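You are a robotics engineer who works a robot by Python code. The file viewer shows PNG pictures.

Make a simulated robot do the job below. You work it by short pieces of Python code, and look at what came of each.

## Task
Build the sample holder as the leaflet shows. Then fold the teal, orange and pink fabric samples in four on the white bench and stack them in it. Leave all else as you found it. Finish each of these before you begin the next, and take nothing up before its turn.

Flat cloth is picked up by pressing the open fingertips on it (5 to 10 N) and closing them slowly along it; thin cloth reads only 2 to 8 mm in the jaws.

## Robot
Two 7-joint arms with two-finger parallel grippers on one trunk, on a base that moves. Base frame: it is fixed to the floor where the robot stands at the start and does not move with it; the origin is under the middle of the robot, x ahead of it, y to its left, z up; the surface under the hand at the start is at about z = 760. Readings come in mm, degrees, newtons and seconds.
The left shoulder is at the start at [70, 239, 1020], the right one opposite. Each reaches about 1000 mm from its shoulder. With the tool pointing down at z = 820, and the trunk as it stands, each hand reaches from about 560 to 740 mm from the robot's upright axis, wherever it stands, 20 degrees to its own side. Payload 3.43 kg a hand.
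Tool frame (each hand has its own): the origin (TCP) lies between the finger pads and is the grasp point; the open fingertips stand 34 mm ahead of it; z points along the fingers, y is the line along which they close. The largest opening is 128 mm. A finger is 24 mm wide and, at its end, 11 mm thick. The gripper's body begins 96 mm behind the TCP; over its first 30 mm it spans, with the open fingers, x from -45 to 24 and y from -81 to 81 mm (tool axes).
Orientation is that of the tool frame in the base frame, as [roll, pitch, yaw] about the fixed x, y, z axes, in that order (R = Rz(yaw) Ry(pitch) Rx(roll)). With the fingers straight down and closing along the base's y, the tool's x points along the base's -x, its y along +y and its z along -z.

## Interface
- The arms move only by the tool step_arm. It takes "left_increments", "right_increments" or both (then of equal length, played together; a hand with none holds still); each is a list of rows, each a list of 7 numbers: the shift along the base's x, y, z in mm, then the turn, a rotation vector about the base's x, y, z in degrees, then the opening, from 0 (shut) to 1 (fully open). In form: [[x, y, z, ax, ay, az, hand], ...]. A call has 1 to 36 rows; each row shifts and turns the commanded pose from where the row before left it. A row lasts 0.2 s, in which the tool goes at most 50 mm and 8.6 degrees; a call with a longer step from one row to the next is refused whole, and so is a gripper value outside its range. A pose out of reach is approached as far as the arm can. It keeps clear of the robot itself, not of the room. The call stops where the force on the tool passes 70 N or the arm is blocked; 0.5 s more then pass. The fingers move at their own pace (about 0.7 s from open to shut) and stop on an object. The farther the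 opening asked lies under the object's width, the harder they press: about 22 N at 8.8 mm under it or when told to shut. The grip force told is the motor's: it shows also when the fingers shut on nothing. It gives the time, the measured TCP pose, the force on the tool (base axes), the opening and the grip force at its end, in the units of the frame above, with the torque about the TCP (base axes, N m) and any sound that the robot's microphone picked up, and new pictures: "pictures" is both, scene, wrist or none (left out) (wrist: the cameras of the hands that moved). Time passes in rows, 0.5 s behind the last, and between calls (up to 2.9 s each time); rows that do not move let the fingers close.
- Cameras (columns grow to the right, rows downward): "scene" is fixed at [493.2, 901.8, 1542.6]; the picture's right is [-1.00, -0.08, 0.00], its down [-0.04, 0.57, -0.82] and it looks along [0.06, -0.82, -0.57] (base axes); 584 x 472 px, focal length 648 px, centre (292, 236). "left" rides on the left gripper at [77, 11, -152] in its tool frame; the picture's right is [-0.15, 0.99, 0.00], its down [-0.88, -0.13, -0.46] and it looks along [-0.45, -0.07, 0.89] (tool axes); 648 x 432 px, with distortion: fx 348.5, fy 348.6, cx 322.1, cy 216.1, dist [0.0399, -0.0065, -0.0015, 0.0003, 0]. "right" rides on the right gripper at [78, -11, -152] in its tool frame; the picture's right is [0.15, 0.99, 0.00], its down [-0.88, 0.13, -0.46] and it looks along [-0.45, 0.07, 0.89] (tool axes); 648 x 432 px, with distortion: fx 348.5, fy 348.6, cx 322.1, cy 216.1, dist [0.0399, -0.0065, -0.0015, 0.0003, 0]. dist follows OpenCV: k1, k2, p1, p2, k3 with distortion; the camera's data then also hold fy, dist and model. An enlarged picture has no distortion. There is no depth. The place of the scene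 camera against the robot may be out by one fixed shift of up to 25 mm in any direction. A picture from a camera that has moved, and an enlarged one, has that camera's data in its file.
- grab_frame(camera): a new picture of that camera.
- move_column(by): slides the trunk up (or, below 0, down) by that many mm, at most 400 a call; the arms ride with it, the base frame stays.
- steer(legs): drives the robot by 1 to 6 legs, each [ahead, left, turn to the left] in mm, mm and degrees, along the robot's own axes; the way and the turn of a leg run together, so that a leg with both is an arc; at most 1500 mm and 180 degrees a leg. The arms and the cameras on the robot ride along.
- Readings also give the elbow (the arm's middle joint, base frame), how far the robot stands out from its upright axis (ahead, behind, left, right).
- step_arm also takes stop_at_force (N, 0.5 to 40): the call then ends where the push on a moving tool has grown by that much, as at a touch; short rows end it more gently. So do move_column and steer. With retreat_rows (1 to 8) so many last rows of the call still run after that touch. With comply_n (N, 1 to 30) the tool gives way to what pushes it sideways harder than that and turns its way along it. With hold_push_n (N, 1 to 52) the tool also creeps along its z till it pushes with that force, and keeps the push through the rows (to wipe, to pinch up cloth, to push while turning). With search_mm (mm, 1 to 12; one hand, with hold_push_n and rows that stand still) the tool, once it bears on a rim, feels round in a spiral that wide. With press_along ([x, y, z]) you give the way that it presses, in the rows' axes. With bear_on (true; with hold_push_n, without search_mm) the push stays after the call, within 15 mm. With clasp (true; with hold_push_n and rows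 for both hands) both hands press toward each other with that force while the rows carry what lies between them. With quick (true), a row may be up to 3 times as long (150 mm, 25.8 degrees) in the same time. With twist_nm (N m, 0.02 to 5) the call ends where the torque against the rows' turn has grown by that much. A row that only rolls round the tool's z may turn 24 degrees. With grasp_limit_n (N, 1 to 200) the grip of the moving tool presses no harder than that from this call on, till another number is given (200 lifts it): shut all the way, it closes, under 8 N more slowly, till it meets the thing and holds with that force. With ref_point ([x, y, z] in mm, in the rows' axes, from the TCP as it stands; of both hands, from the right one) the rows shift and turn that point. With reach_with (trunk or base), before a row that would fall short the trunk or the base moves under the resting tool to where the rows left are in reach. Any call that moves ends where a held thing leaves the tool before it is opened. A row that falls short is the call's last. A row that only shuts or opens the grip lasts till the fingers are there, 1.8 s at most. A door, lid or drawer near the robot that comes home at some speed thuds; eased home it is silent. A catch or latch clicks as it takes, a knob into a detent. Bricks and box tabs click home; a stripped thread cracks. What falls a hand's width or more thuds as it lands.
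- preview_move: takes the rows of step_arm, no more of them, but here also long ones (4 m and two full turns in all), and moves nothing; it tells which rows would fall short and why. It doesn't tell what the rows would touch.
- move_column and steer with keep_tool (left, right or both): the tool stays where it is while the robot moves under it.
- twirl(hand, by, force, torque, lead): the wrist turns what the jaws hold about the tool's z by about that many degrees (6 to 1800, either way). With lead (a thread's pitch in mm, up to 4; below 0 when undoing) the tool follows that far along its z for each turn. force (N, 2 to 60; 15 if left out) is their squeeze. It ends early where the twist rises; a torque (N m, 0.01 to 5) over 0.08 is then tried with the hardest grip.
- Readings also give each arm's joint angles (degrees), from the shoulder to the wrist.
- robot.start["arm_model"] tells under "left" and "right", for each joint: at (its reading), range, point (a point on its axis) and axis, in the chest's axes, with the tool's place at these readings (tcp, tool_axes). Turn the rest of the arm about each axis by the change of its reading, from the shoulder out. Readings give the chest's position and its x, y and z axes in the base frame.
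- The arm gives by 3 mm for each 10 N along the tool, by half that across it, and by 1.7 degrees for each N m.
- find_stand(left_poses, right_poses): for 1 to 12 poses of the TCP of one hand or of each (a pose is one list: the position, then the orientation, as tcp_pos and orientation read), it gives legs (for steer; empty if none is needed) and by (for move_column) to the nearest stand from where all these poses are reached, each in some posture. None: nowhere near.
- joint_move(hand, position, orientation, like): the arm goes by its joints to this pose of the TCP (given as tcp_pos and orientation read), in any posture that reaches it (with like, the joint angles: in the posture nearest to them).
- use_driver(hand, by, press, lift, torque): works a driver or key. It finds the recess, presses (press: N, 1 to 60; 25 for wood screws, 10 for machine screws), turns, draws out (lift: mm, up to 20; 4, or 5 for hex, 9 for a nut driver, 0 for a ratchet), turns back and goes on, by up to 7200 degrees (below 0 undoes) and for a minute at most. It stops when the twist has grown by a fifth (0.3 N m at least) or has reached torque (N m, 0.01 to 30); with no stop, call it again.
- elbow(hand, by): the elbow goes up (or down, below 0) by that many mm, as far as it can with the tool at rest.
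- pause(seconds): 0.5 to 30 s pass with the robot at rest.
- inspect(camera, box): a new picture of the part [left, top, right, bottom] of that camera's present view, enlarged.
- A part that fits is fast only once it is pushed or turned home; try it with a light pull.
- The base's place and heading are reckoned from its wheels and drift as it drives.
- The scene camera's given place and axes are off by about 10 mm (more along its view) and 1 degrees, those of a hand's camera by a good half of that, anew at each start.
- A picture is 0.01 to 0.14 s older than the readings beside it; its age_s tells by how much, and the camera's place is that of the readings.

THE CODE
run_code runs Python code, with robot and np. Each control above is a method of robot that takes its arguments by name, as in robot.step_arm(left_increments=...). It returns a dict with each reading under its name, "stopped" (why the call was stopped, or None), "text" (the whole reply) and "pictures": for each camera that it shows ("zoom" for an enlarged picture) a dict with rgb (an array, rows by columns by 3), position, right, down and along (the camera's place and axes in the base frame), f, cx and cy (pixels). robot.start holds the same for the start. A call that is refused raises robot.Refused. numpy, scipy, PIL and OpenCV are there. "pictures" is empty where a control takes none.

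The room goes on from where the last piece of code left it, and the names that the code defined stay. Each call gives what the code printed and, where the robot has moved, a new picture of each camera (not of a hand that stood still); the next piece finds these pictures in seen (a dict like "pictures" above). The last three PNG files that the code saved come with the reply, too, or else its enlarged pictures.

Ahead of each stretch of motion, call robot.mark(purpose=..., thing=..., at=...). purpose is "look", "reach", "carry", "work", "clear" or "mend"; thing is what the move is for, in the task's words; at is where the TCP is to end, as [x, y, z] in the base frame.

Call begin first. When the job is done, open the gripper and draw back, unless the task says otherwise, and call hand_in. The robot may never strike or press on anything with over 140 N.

Request:
begin()

```text
The code runs in /workdir/runs/start0.
t: 0.0
left_tcp_pos: [653.9, -2.8, 900.3]
left_orientation: [179.9, -0.2, -179.7]
left_contact_force: [0.0, 0.0, 0.0]
left_ft_torque: [0.0, 0.0, 0.0]
left_opening: 128.0
left_finger_force: 0.0
left_joint angles: [85.4, 7.5, -62.1, 77.6, 78.8, -115.4, 66.7]
left_elbow: [498.0, 267.0, 1001.0]
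right_tcp_pos: [358.0, -380.7, 940.3]
right_orientation: [179.9, 0.1, -179.9]
right_contact_force: [0.0, 0.0, 0.0]
right_ft_torque: [0.0, 0.0, 0.0]
right_opening: 128.0
right_finger_force: 0.0
right_joint angles: [82.0, 73.9, -46.8, 136.7, -64.4, 115.1, -112.4]
right_elbow: [214.0, -644.0, 1022.0]
trunk travel left (down, up): [-500.0, 440.0]
robot x, y, heading: [-1.3, -1.5, -0.2]
stands out: [710.0, 300.0, 350.0, 730.0]
chest position: [3.9, -1.8, 1019.5]
chest axes: [[1.0, 0.0, -0.0038], [0.0, 1.0, 0.0018], [0.0038, -0.0018, 1.0]]
at 0 s; pictures: scene, right, left
```

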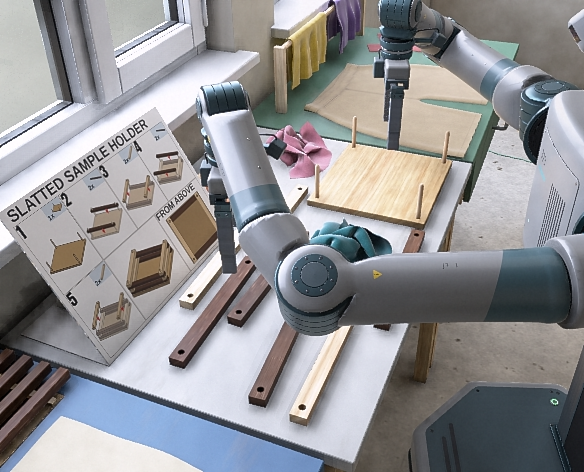

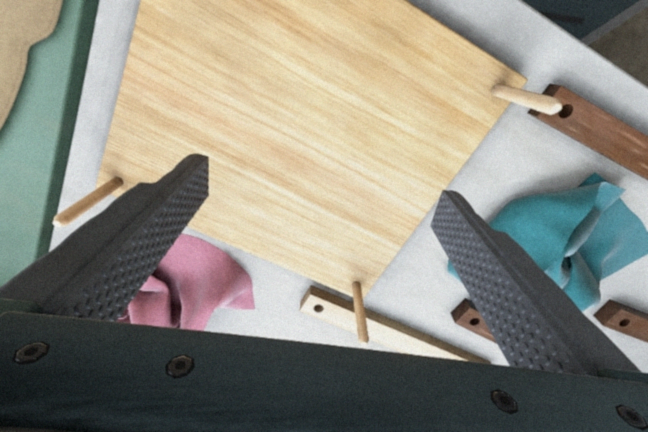

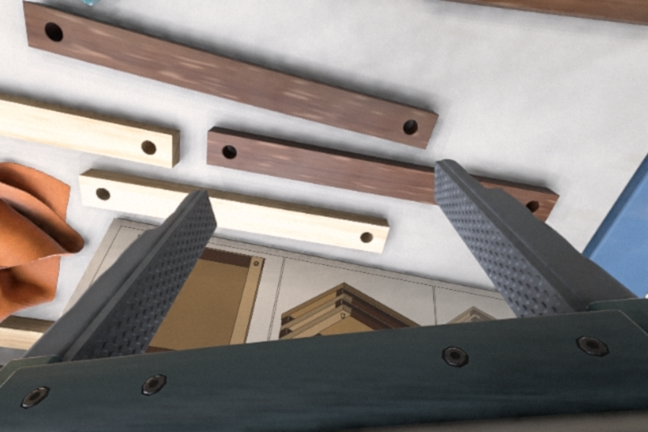

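```python
from PIL import Image
import json
print(robot.start.keys())
for k,v in robot.start['pictures'].items():
    print(k, {a:(b if a!='rgb' else b.shape) for a,b in v.items()})
def save(p,name): Image.fromarray(np.asarray(p['rgb']).astype('uint8')).save(name)
r=robot.inspect(camera='scene', box=[0,100,230,370]); save(r['pictures']['zoom'],'z1.png'); print({a:(b if a!='rgb' else b.shape) for a,b in r['pictures']['zoom'].items()})
r=robot.inspect(camera='scene', box=[10,140,130,260]); save(r['pictures']['zoom'],'z2.png')
r=robot.inspect(camera='scene', box=[100,105,220,225]); save(r['pictures']['zoom'],'z3.png')
print(robot.start['arm_model'])
```

```text
dict_keys(['stopped', 'text', 't', 'left_tcp_pos', 'left_orientation', 'left_contact_force', 'left_ft_torque', 'left_opening', 'left_finger_force', 'left_joint angles', 'left_elbow', 'right_tcp_pos', 'right_orientation', 'right_contact_force', 'right_ft_torque', 'right_opening', 'right_finger_force', 'right_joint angles', 'right_elbow', 'trunk travel left (down, up)', 'robot x, y, heading', 'stands out', 'chest position', 'chest axes', 'pictures', 'arm_model'])
scene {'position': array([ 493.2,  901.8, 1542.6]), 'right': array([-0.9971, -0.0764,  0.    ]), 'down': array([-0.0436,  0.5683, -0.8217]), 'along': array([ 0.0628, -0.8193, -0.57  ]), 'f': 648.4, 'cx': 292.0, 'cy': 236.0, 'age_s': 0.093, 'rgb': (472, 584, 3)}
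right {'position': array([ 280.4, -392.2, 1092.7]), 'right': array([-0.1492,  0.9888,  0.0019]), 'down': array([0.879 , 0.1317, 0.4583]), 'along': array([ 0.4528,  0.07  , -0.8888]), 'f': 348.5, 'cx': 322.1, 'cy': 216.1, 'fy': 348.6, 'dist': array([ 0.0399, -0.0065, -0.0015,  0.0003,  0.    ]), 'model': 'radial', 'age_s': 0.047, 'rgb': (432, 648, 3)}
left {'position': array([ 576.7,    7.4, 1052.8]), 'right': array([0.1405, 0.9901, 0.0016]), 'down': array([ 0.8833, -0.1262,  0.4516]), 'along': array([ 0.4474, -0.062 , -0.8922]), 'f': 348.5, 'cx': 322.1, 'cy': 216.1, 'fy': 348.6, 'dist': array([ 0.0399, -0.0065, -0.0015,  0.0003,  0.    ]), 'model': 'radial', 'age_s': 0.044, 'rgb': (432, 648, 3)}
{'position': array([ 493.2,  901.8, 1542.6]), 'right': array([-0.9971, -0.0764,  0.    ]), 'down': array([-0.0436,  0.5683, -0.8217]), 'along': array([ 0.0628, -0.8193, -0.57  ]), 'f': 1133.5, 'cx': 510.5, 'cy': 237.7, 'age_s': 0.093, 'rgb': (472, 584, 3)}
{'left': {'at': [85.38, 7.54, -62.13, 77.59, 78.79, -115.39, 66.68], 'range': [[-66.0, 170.0], [-23.0, 147.0], [-147.0, 147.0], [2.0, 144.0], [-164.0, 164.0], [-115.0, 115.0], [-172.0, 172.0]], 'point': [[66.1, 165.1, 0.3], [66.1, 241.2, 0.2], [193.2, 258.1, -9.6], [494.5, 268.8, -17.6], [563.8, 190.1, 23.3], [646.3, 0.8, 122.1], [646.5, 0.7, 67.1]], 'axis': [[0.0, -1.0, 0.0018], [0.0768, 0.0017, 0.997], [-0.9884, -0.1311, 0.0764], [-0.0068, -0.465, -0.8853], [-0.3604, 0.8269, -0.4316], [-0.9163, -0.4005, -0.0022], [-0.0032, 0.0019, 1.0]], 'slides': [False, False, False, False, False, False, False], 'tcp': [647.1, 0.3, -113.9], 'tool_axes': [[-1.0, -0.0051, -0.0032], [-0.0051, 1.0, -0.0019], [0.0032, -0.0019, -1.0]]}, 'right': {'at': [82.0, 73.85, -46.78, 136.73, -64.39, 115.12, -112.35], 'range': [[-66.0, 170.0], [-23.0, 147.0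], [-147.0, 147.0], [2.0, 144.0], [-164.0, 164.0], [-115.0, 115.0], [-172.0, 172.0]], 'point': [[66.1, -161.5, 0.9], [66.1, -237.7, 1.0], [101.6, -361.1, -3.6], [209.8, -642.5, 4.6], [271.1, -568.8, 63.6], [348.6, -376.8, 161.1], [349.1, -376.9, 106.1]], 'axis': [[0.0, -1.0, 0.0018], [-0.1355, -0.0017, -0.9908], [0.2755, -0.9606, -0.036], [-0.5529, -0.189, 0.8115], [0.3384, 0.839, 0.426], [-0.9256, 0.3784, -0.0099], [0.0098, -0.0022, -0.9999]], 'slides': [False, False, False, False, False, False, False], 'tcp': [350.9, -377.3, -74.9], 'tool_axes': [[-1.0, -0.0021, -0.0098], [-0.0021, 1.0, -0.0022], [0.0098, -0.0022, -0.9999]]}}
at 0 s; pictures: z1.png, z2.png, z3.png
```

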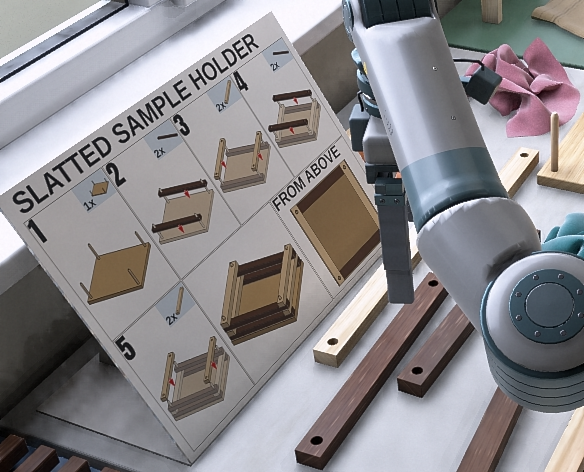

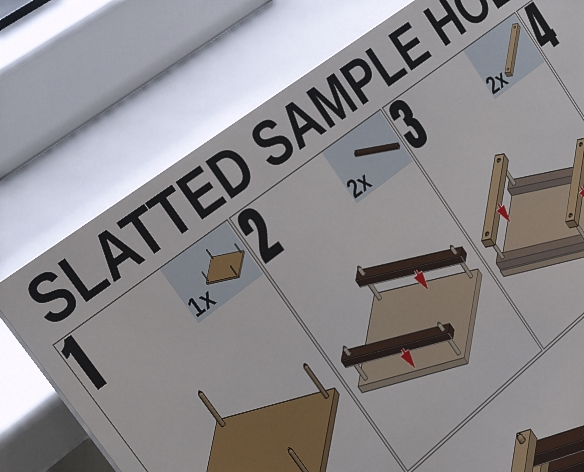

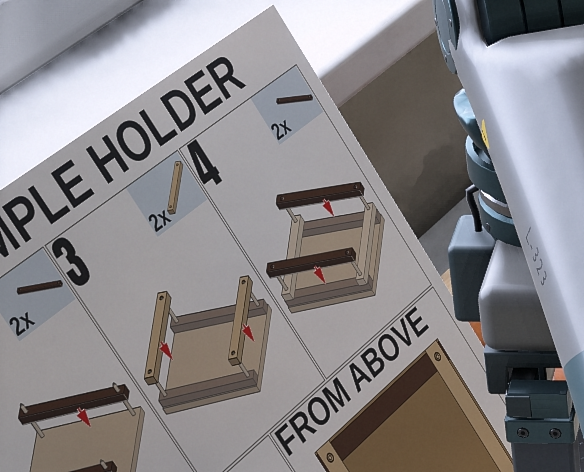

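```python
import cv2
def pix2ray(p,u,v):
    x=(u-p['cx'])/p['f']; y=(v-p['cy'])/p.get('fy',p['f'])
    if 'dist' in p and p['dist'] is not None:
        K=np.array([[p['f'],0,p['cx']],[0,p.get('fy',p['f']),p['cy']],[0,0,1]])
        x,y=cv2.undistortPoints(np.array([[[u,v]]],float),K,np.array(p['dist'],float))[0,0]
    d=x*np.array(p['right'])+y*np.array(p['down'])+np.array(p['along'])
    return np.array(p['position'],float),d/np.linalg.norm(d)
def pix2z(p,u,v,z):
    o,d=pix2ray(p,u,v); return o+d*(z-o[2])/d[2]
def proj(p,P):
    P=np.asarray(P,float); q=P-np.array(p['position'])
    X=q@np.array(p['right']);Y=q@np.array(p['down']);Z=q@np.array(p['along'])
    x=X/Z;y=Y/Z
    if 'dist' in p and p['dist'] is not None:
        k1,k2,p1,p2,k3=p['dist']; r2=x*x+y*y; g=1+k1*r2+k2*r2*r2+k3*r2**3
        x,y=x*g+2*p1*x*y+p2*(r2+2*x*x), y*g+p1*(r2+2*y*y)+2*p2*x*y
    return np.stack([p['cx']+p['f']*x,p['cy']+p.get('fy',p['f'])*y],-1)
def zoom(cam,box):
    return robot.inspect(camera=cam,box=[int(b) for b in box])['pictures']['zoom']
def mosaic(cam,box,S=5,tile=None):
    # big picture of the box at scale S from several enlargements (undistorted pinhole)
    base=robot.grab_frame(camera=cam)['pictures'][cam]
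    H,W=base['rgb'].shape[:2]
    tw,th=W/S,H/S
    l,t,r_,b=box
    out=np.zeros((int((b-t)*S),int((r_-l)*S),3),np.uint8)
    xs=np.arange(l,r_,tw*0.85); ys=np.arange(t,b,th*0.85)
    for y in ys:
        for x in xs:
            x0=int(max(0,min(x,W-tw)));y0=int(max(0,min(y,H-th)))
            z=zoom(cam,[x0,y0,x0+int(tw),y0+int(th)])
            s=base['f']*S/z['f']
            M=np.array([[s,0,(base['cx']-l)*S-z['cx']*s],[0,s,(base['cy']-t)*S-z['cy']*s]])
            w=cv2.warpAffine(np.asarray(z['rgb']).astype('uint8'),M,(out.shape[1],out.shape[0]),flags=cv2.INTER_CUBIC,borderMode=cv2.BORDER_REPLICATE)
            m=cv2.warpAffine(np.ones(z['rgb'].shape[:2],np.uint8),M,(out.shape[1],out.shape[0]),flags=cv2.INTER_NEAREST)
            m=cv2.erode(m,np.ones((3,3),np.uint8))>0
            out[m]=w[m]
    return dict(rgb=out,position=base['position'],right=z['right'],down=z['down'],along=z['along'],f=base['f']*S,cx=(base['cx']-l)*S,cy=(base['cy']-t)*S)
m=mosaic('scene',[0,100,240,375],5)
src=np.array([[-8,200],[155.5,106],[240,244],[109,366]],float)
src=(src-[0,100])*5
Hm=cv2.getPerspectiveTransform(src.astype('f'),np.array([[0,0],[1400,0],[1400,1000],[0,1000]],'f'))
w=cv2.warpPerspective(m['rgb'],Hm,(1400,1000),flags=cv2.INTER_CUBIC)
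Image.fromarray(w).save('leaf.png')
m2=mosaic('scene',[150,110,490,460],4)
save(m2,'bench.png')
```

```text
at 0 s; pictures: leaf.png, bench.png
```

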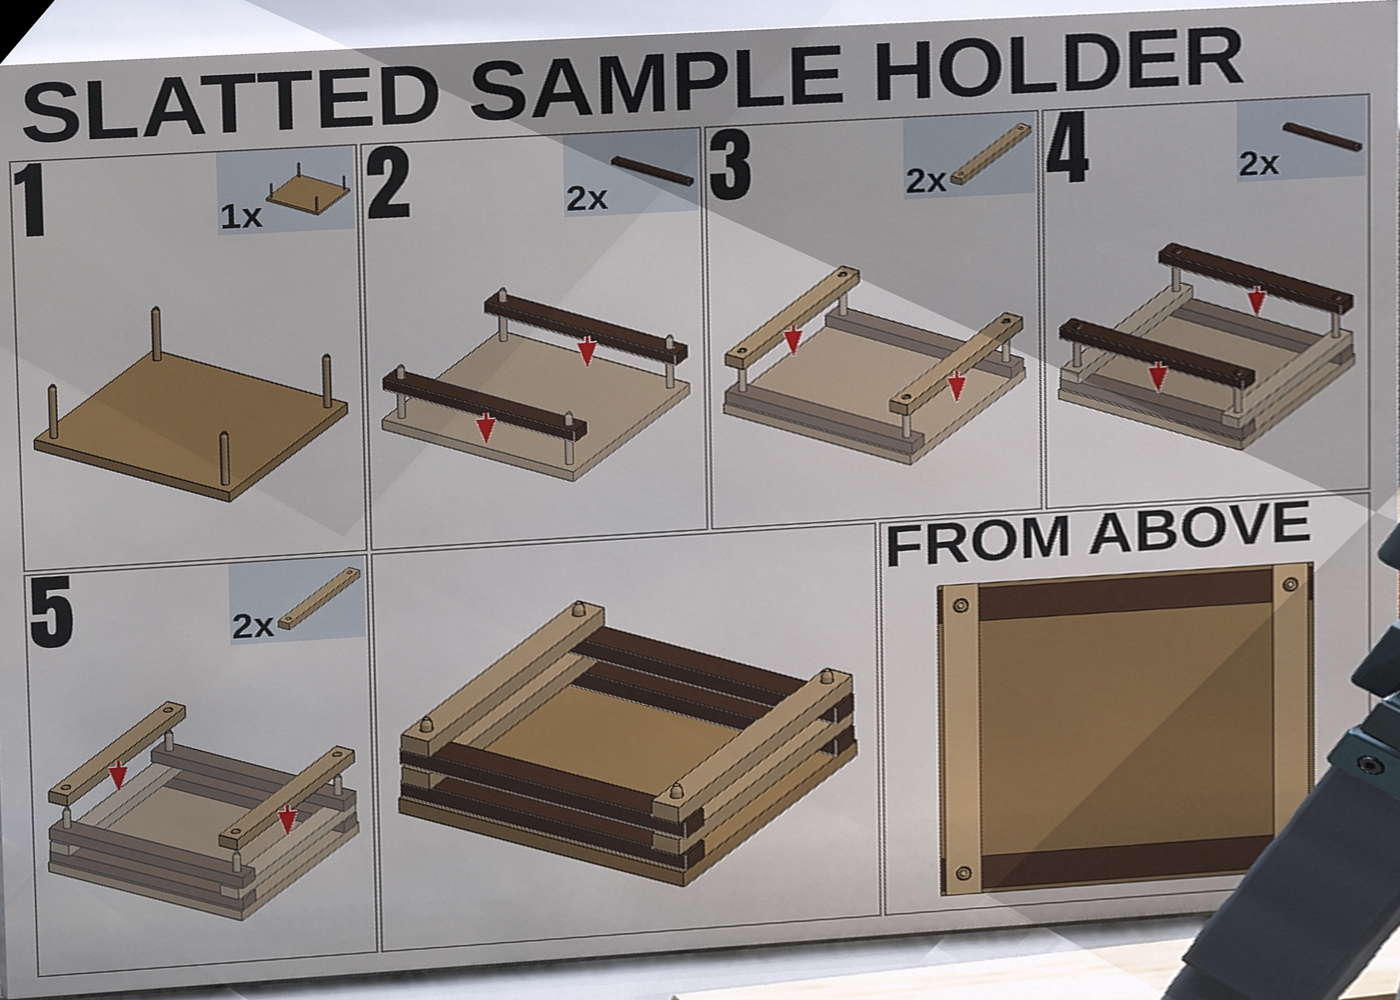

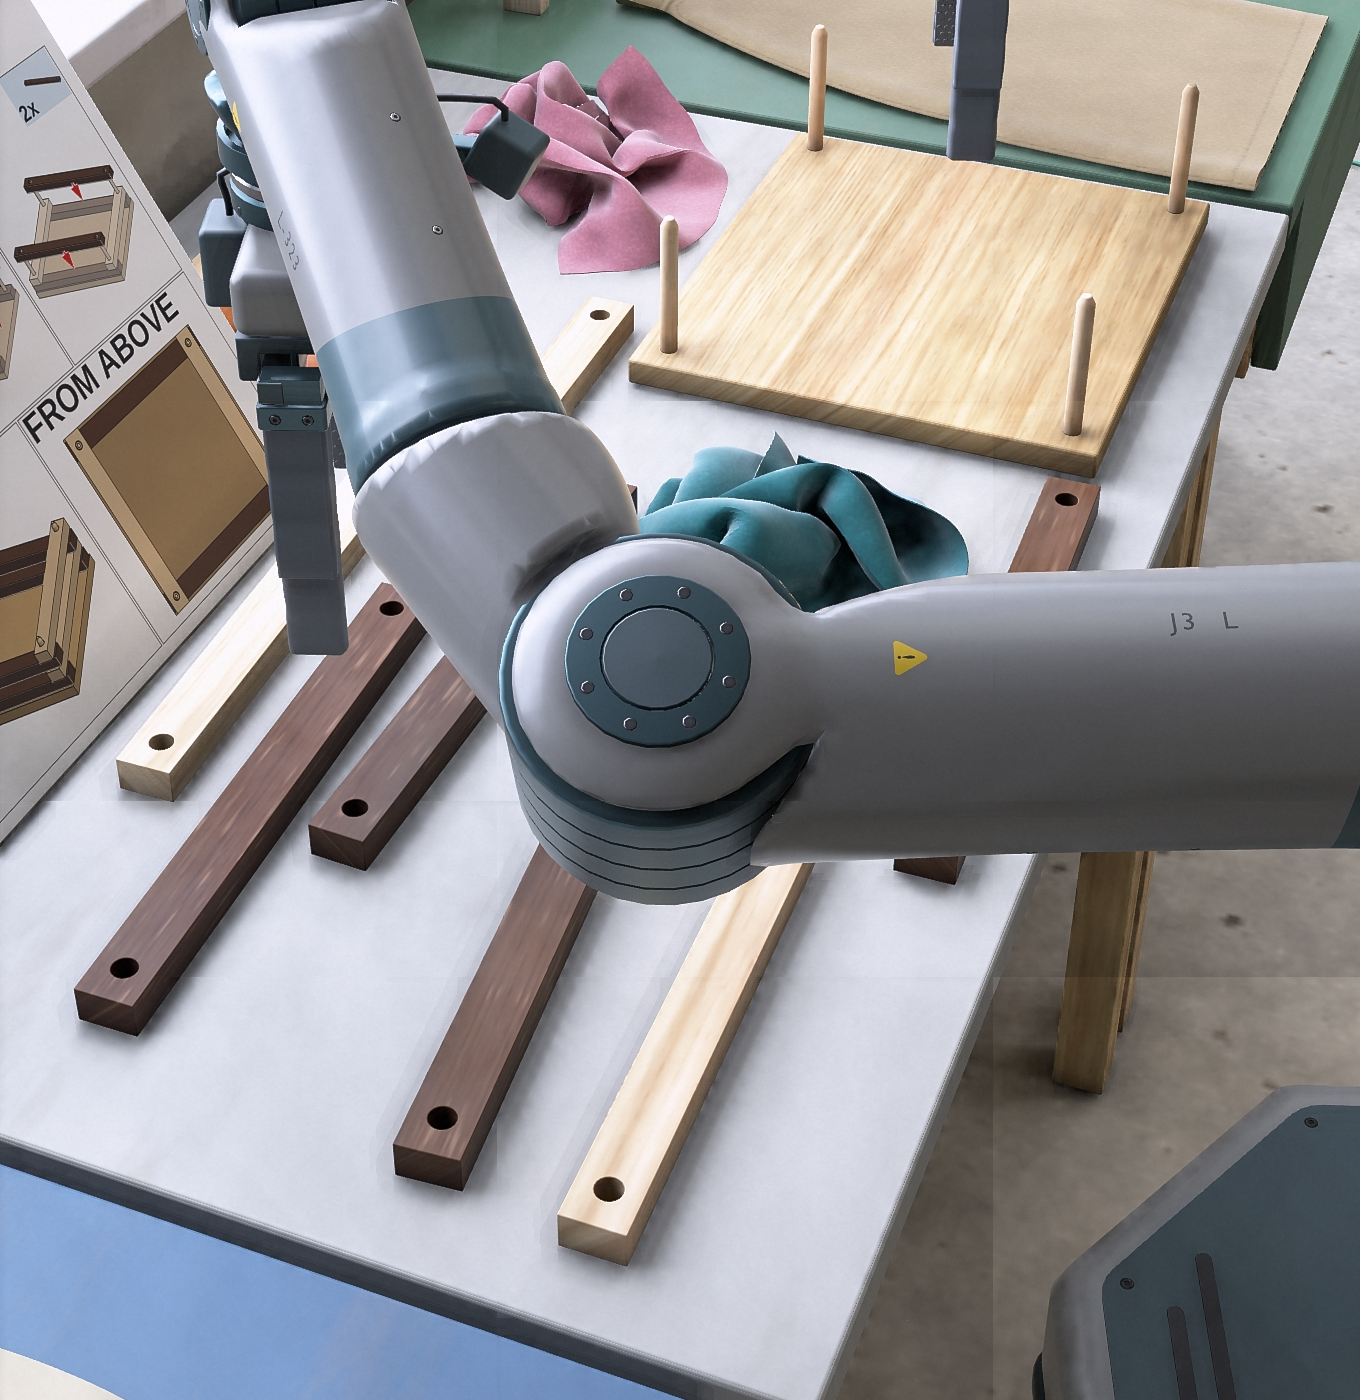

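```python
mL=mosaic('left',[0,0,648,380],2.5); save(mL,'mL.png')
mR=mosaic('right',[0,0,648,380],2.5); save(mR,'mR.png')
mS=m2
z=zoom('left',[0,0,324,216]); print({a:(b if a!='rgb' else b.shape) for a,b in z.items()})
```

```text
{'position': array([ 576.7,    7.4, 1052.8]), 'right': array([0.1405, 0.9901, 0.0016]), 'down': array([ 0.8833, -0.1262,  0.4516]), 'along': array([ 0.4474, -0.062 , -0.8922]), 'f': 714.3, 'cx': 643.3, 'cy': 435.5, 'age_s': 0.044, 'rgb': (436, 648, 3)}
at 0 s; pictures: mL.png, mR.png
```

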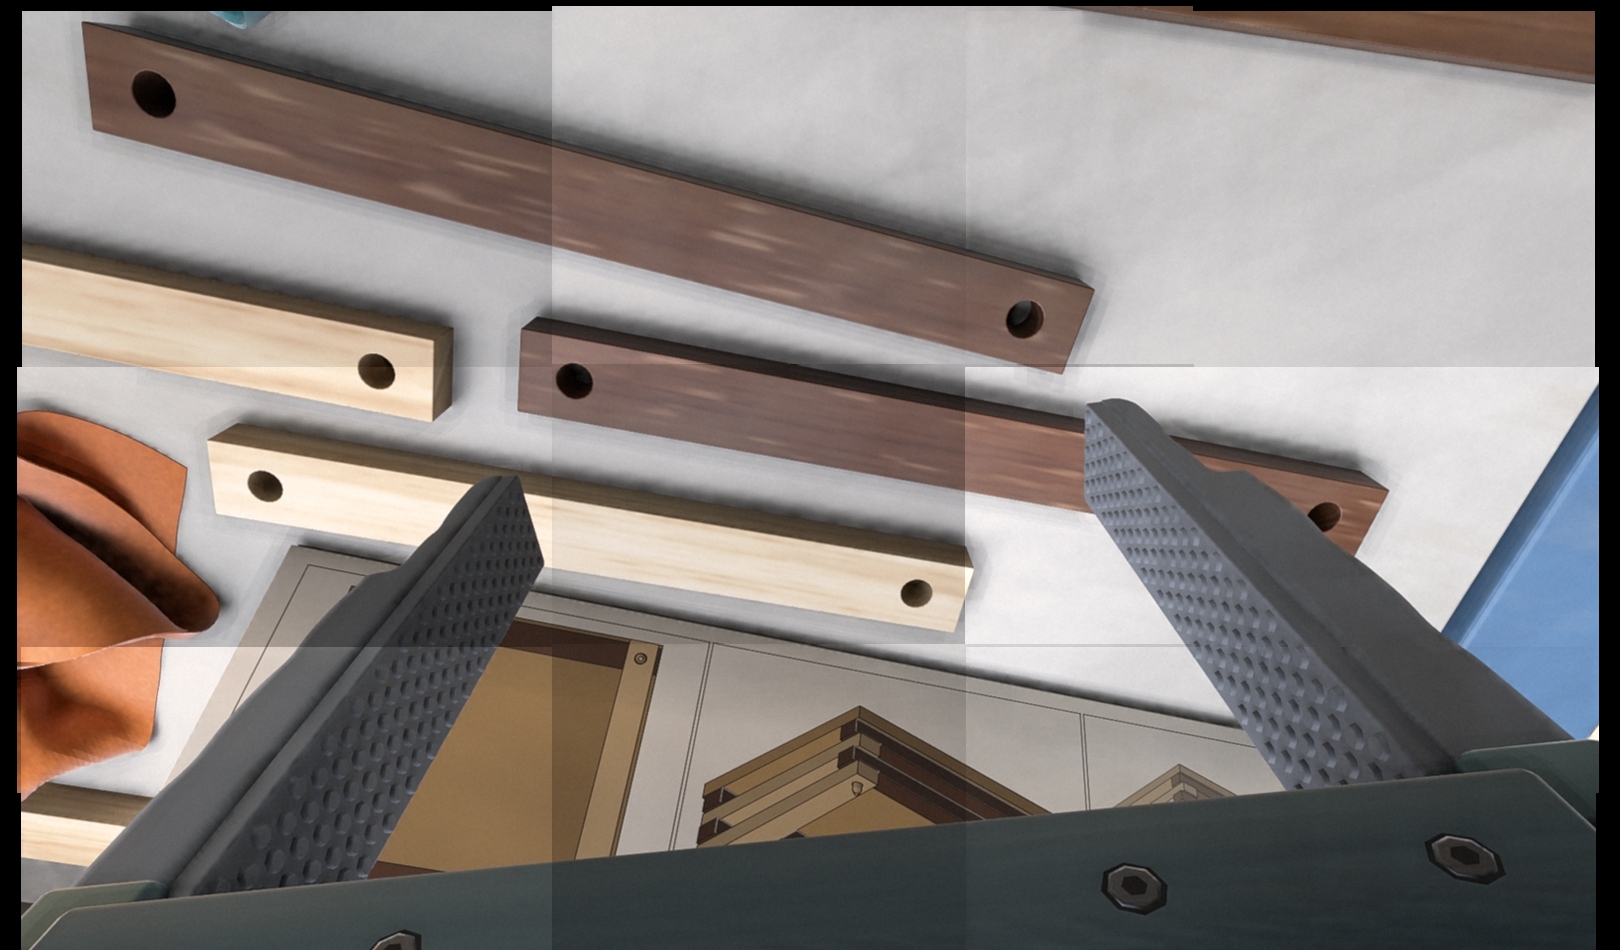

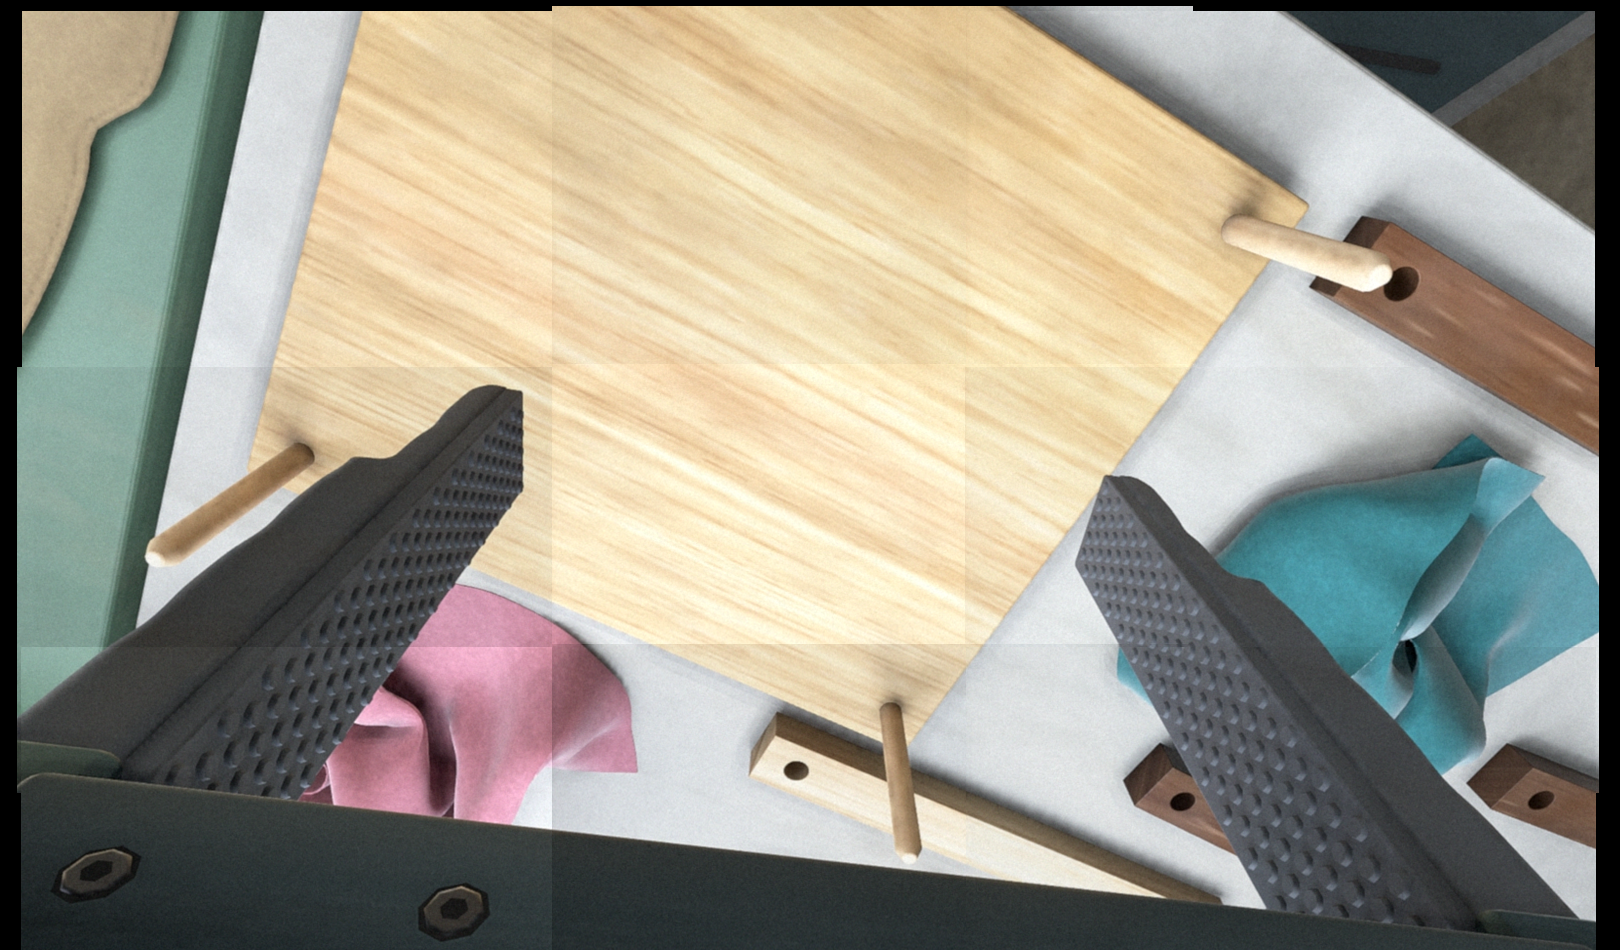

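```python
def tri(obs):
    A=np.zeros((3,3));b=np.zeros(3);rs=[]
    for p,u,v in obs:
        o,d=pix2ray(p,u,v); M=np.eye(3)-np.outer(d,d); A+=M;b+=M@o; rs.append((o,M))
    X=np.linalg.solve(A,b)
    return X,[float(np.linalg.norm(M@(X-o))) for o,M in rs]
np.set_printoptions(precision=1,suppress=True,linewidth=150)
for n,o in dict(
 pegA_base=[(mS,1073,430),(mR,1238,230)], pegA_tip=[(mS,1087,296),(mR,1384,273)],
 pegB_base=[(mS,669,348),(mR,890,709)], pegB_tip=[(mS,669,218),(mR,909,857)],
 pegC_base=[(mS,815,147),(mR,302,455)], pegC_tip=[(mS,820,27),(mR,154,555)],
 h1=[(mS,1066,499),(mR,1401,284)], h2=[(mS,598,314),(mR,796,770)],
 h3=[(mS,354,807),(mL,1024,319)], h4=[(mS,391,608),(mL,574,381)], h5=[(mS,124,967),(mL,1325,516)], h6=[(mS,161,741),(mL,916,593)],
 h7=[(mR,1183,801),(mL,154,94)]).items():
    print(n,*tri(o))
def ortho(p,z,x0=150,x1=1000,y0=-700,y1=450,s=1.2):
    # picture: up = +x, left = +y
    xs=np.arange(x1,x0,-1/s); ys=np.arange(y1,y0,-1/s)
    Y,X=np.meshgrid(ys,xs)
    P=np.stack([X,Y,np.full_like(X,z)],-1)
    uv=proj(p,P).astype('f')
    Z=(P-np.array(p['position']))@np.array(p['along'])
    uv[Z<=1]=-10
    return cv2.remap(np.asarray(p['rgb']).astype('uint8'),uv[...,0],uv[...,1],cv2.INTER_LINEAR)
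def grid(im,x0=150,x1=1000,y0=-700,y1=450,s=1.2,step=100):
    im=im.copy()
    for x in range(int(np.ceil(x0/step))*step,int(x1)+1,step):
        v=int((x1-x)*s); 
        ov=im.copy(); cv2.line(ov,(0,v),(im.shape[1],v),(255,0,0),1); im=cv2.addWeighted(ov,.35,im,.65,0); cv2.putText(im,str(x),(2,v-2),0,.45,(255,0,0),1)
    for y in range(int(np.ceil(y0/step))*step,int(y1)+1,step):
        u=int((y1-y)*s); ov=im.copy(); cv2.line(ov,(u,0),(u,im.shape[0]),(255,0,0),1); im=cv2.addWeighted(ov,.35,im,.65,0); cv2.putText(im,str(y),(u+2,12),0,.45,(255,0,0),1)
    return im
mS0=mosaic('scene',[0,0,584,472],3)
Image.fromarray(grid(ortho(mS0,770))).save('o1.png')
a=ortho(mL,775);b=ortho(mR,775)
c=np.where((np.arange(a.shape[1])<(450+170)*1.2)[None,:,None],a,b)
Image.fromarray(grid(c)).save('o2.png')
save(mS0,'s0.png')
```

```text
pegA_base [ 307.6 -250.9  801. ] [9.111984125337086, 9.111984125336937]
pegA_tip [ 308.  -252.3  880.9] [10.388970521445264, 10.388970521445184]
pegB_base [ 522.7 -321.8  791.2] [10.799120961632863, 10.799120961632912]
pegB_tip [ 525.7 -321.2  871.6] [10.44027299349655, 10.440272993496238]
pegC_base [ 440.1 -565.4  792.3] [13.48434518706789, 13.484345187068017]
pegC_tip [ 442.9 -573.4  867.9] [13.520176938442374, 13.52017693844213]
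h1 [ 315.9 -190.1  798.6] [9.075258632006701, 9.075258632006628]
h2 [ 565.2 -357.5  789.1] [10.686512002078496, 10.686512002078544]
h3 [646.9  63.7 794. ] [3.607821608672841, 3.6078216086729125]
h4 [646.9 -71.7 799.3] [5.366176801146951, 5.366176801146903]
h5 [727.5 162.7 789.5] [2.8132477233335433, 2.8132477233334963]
h6 [739.8  23.8 789.8] [4.604515594951367, 4.604515594951208]
h7 [ 550.  -169.8  782.2] [0.30968361039491354, 0.30968361039508624]
at 0 s; pictures: o1.png, o2.png, s0.png
```

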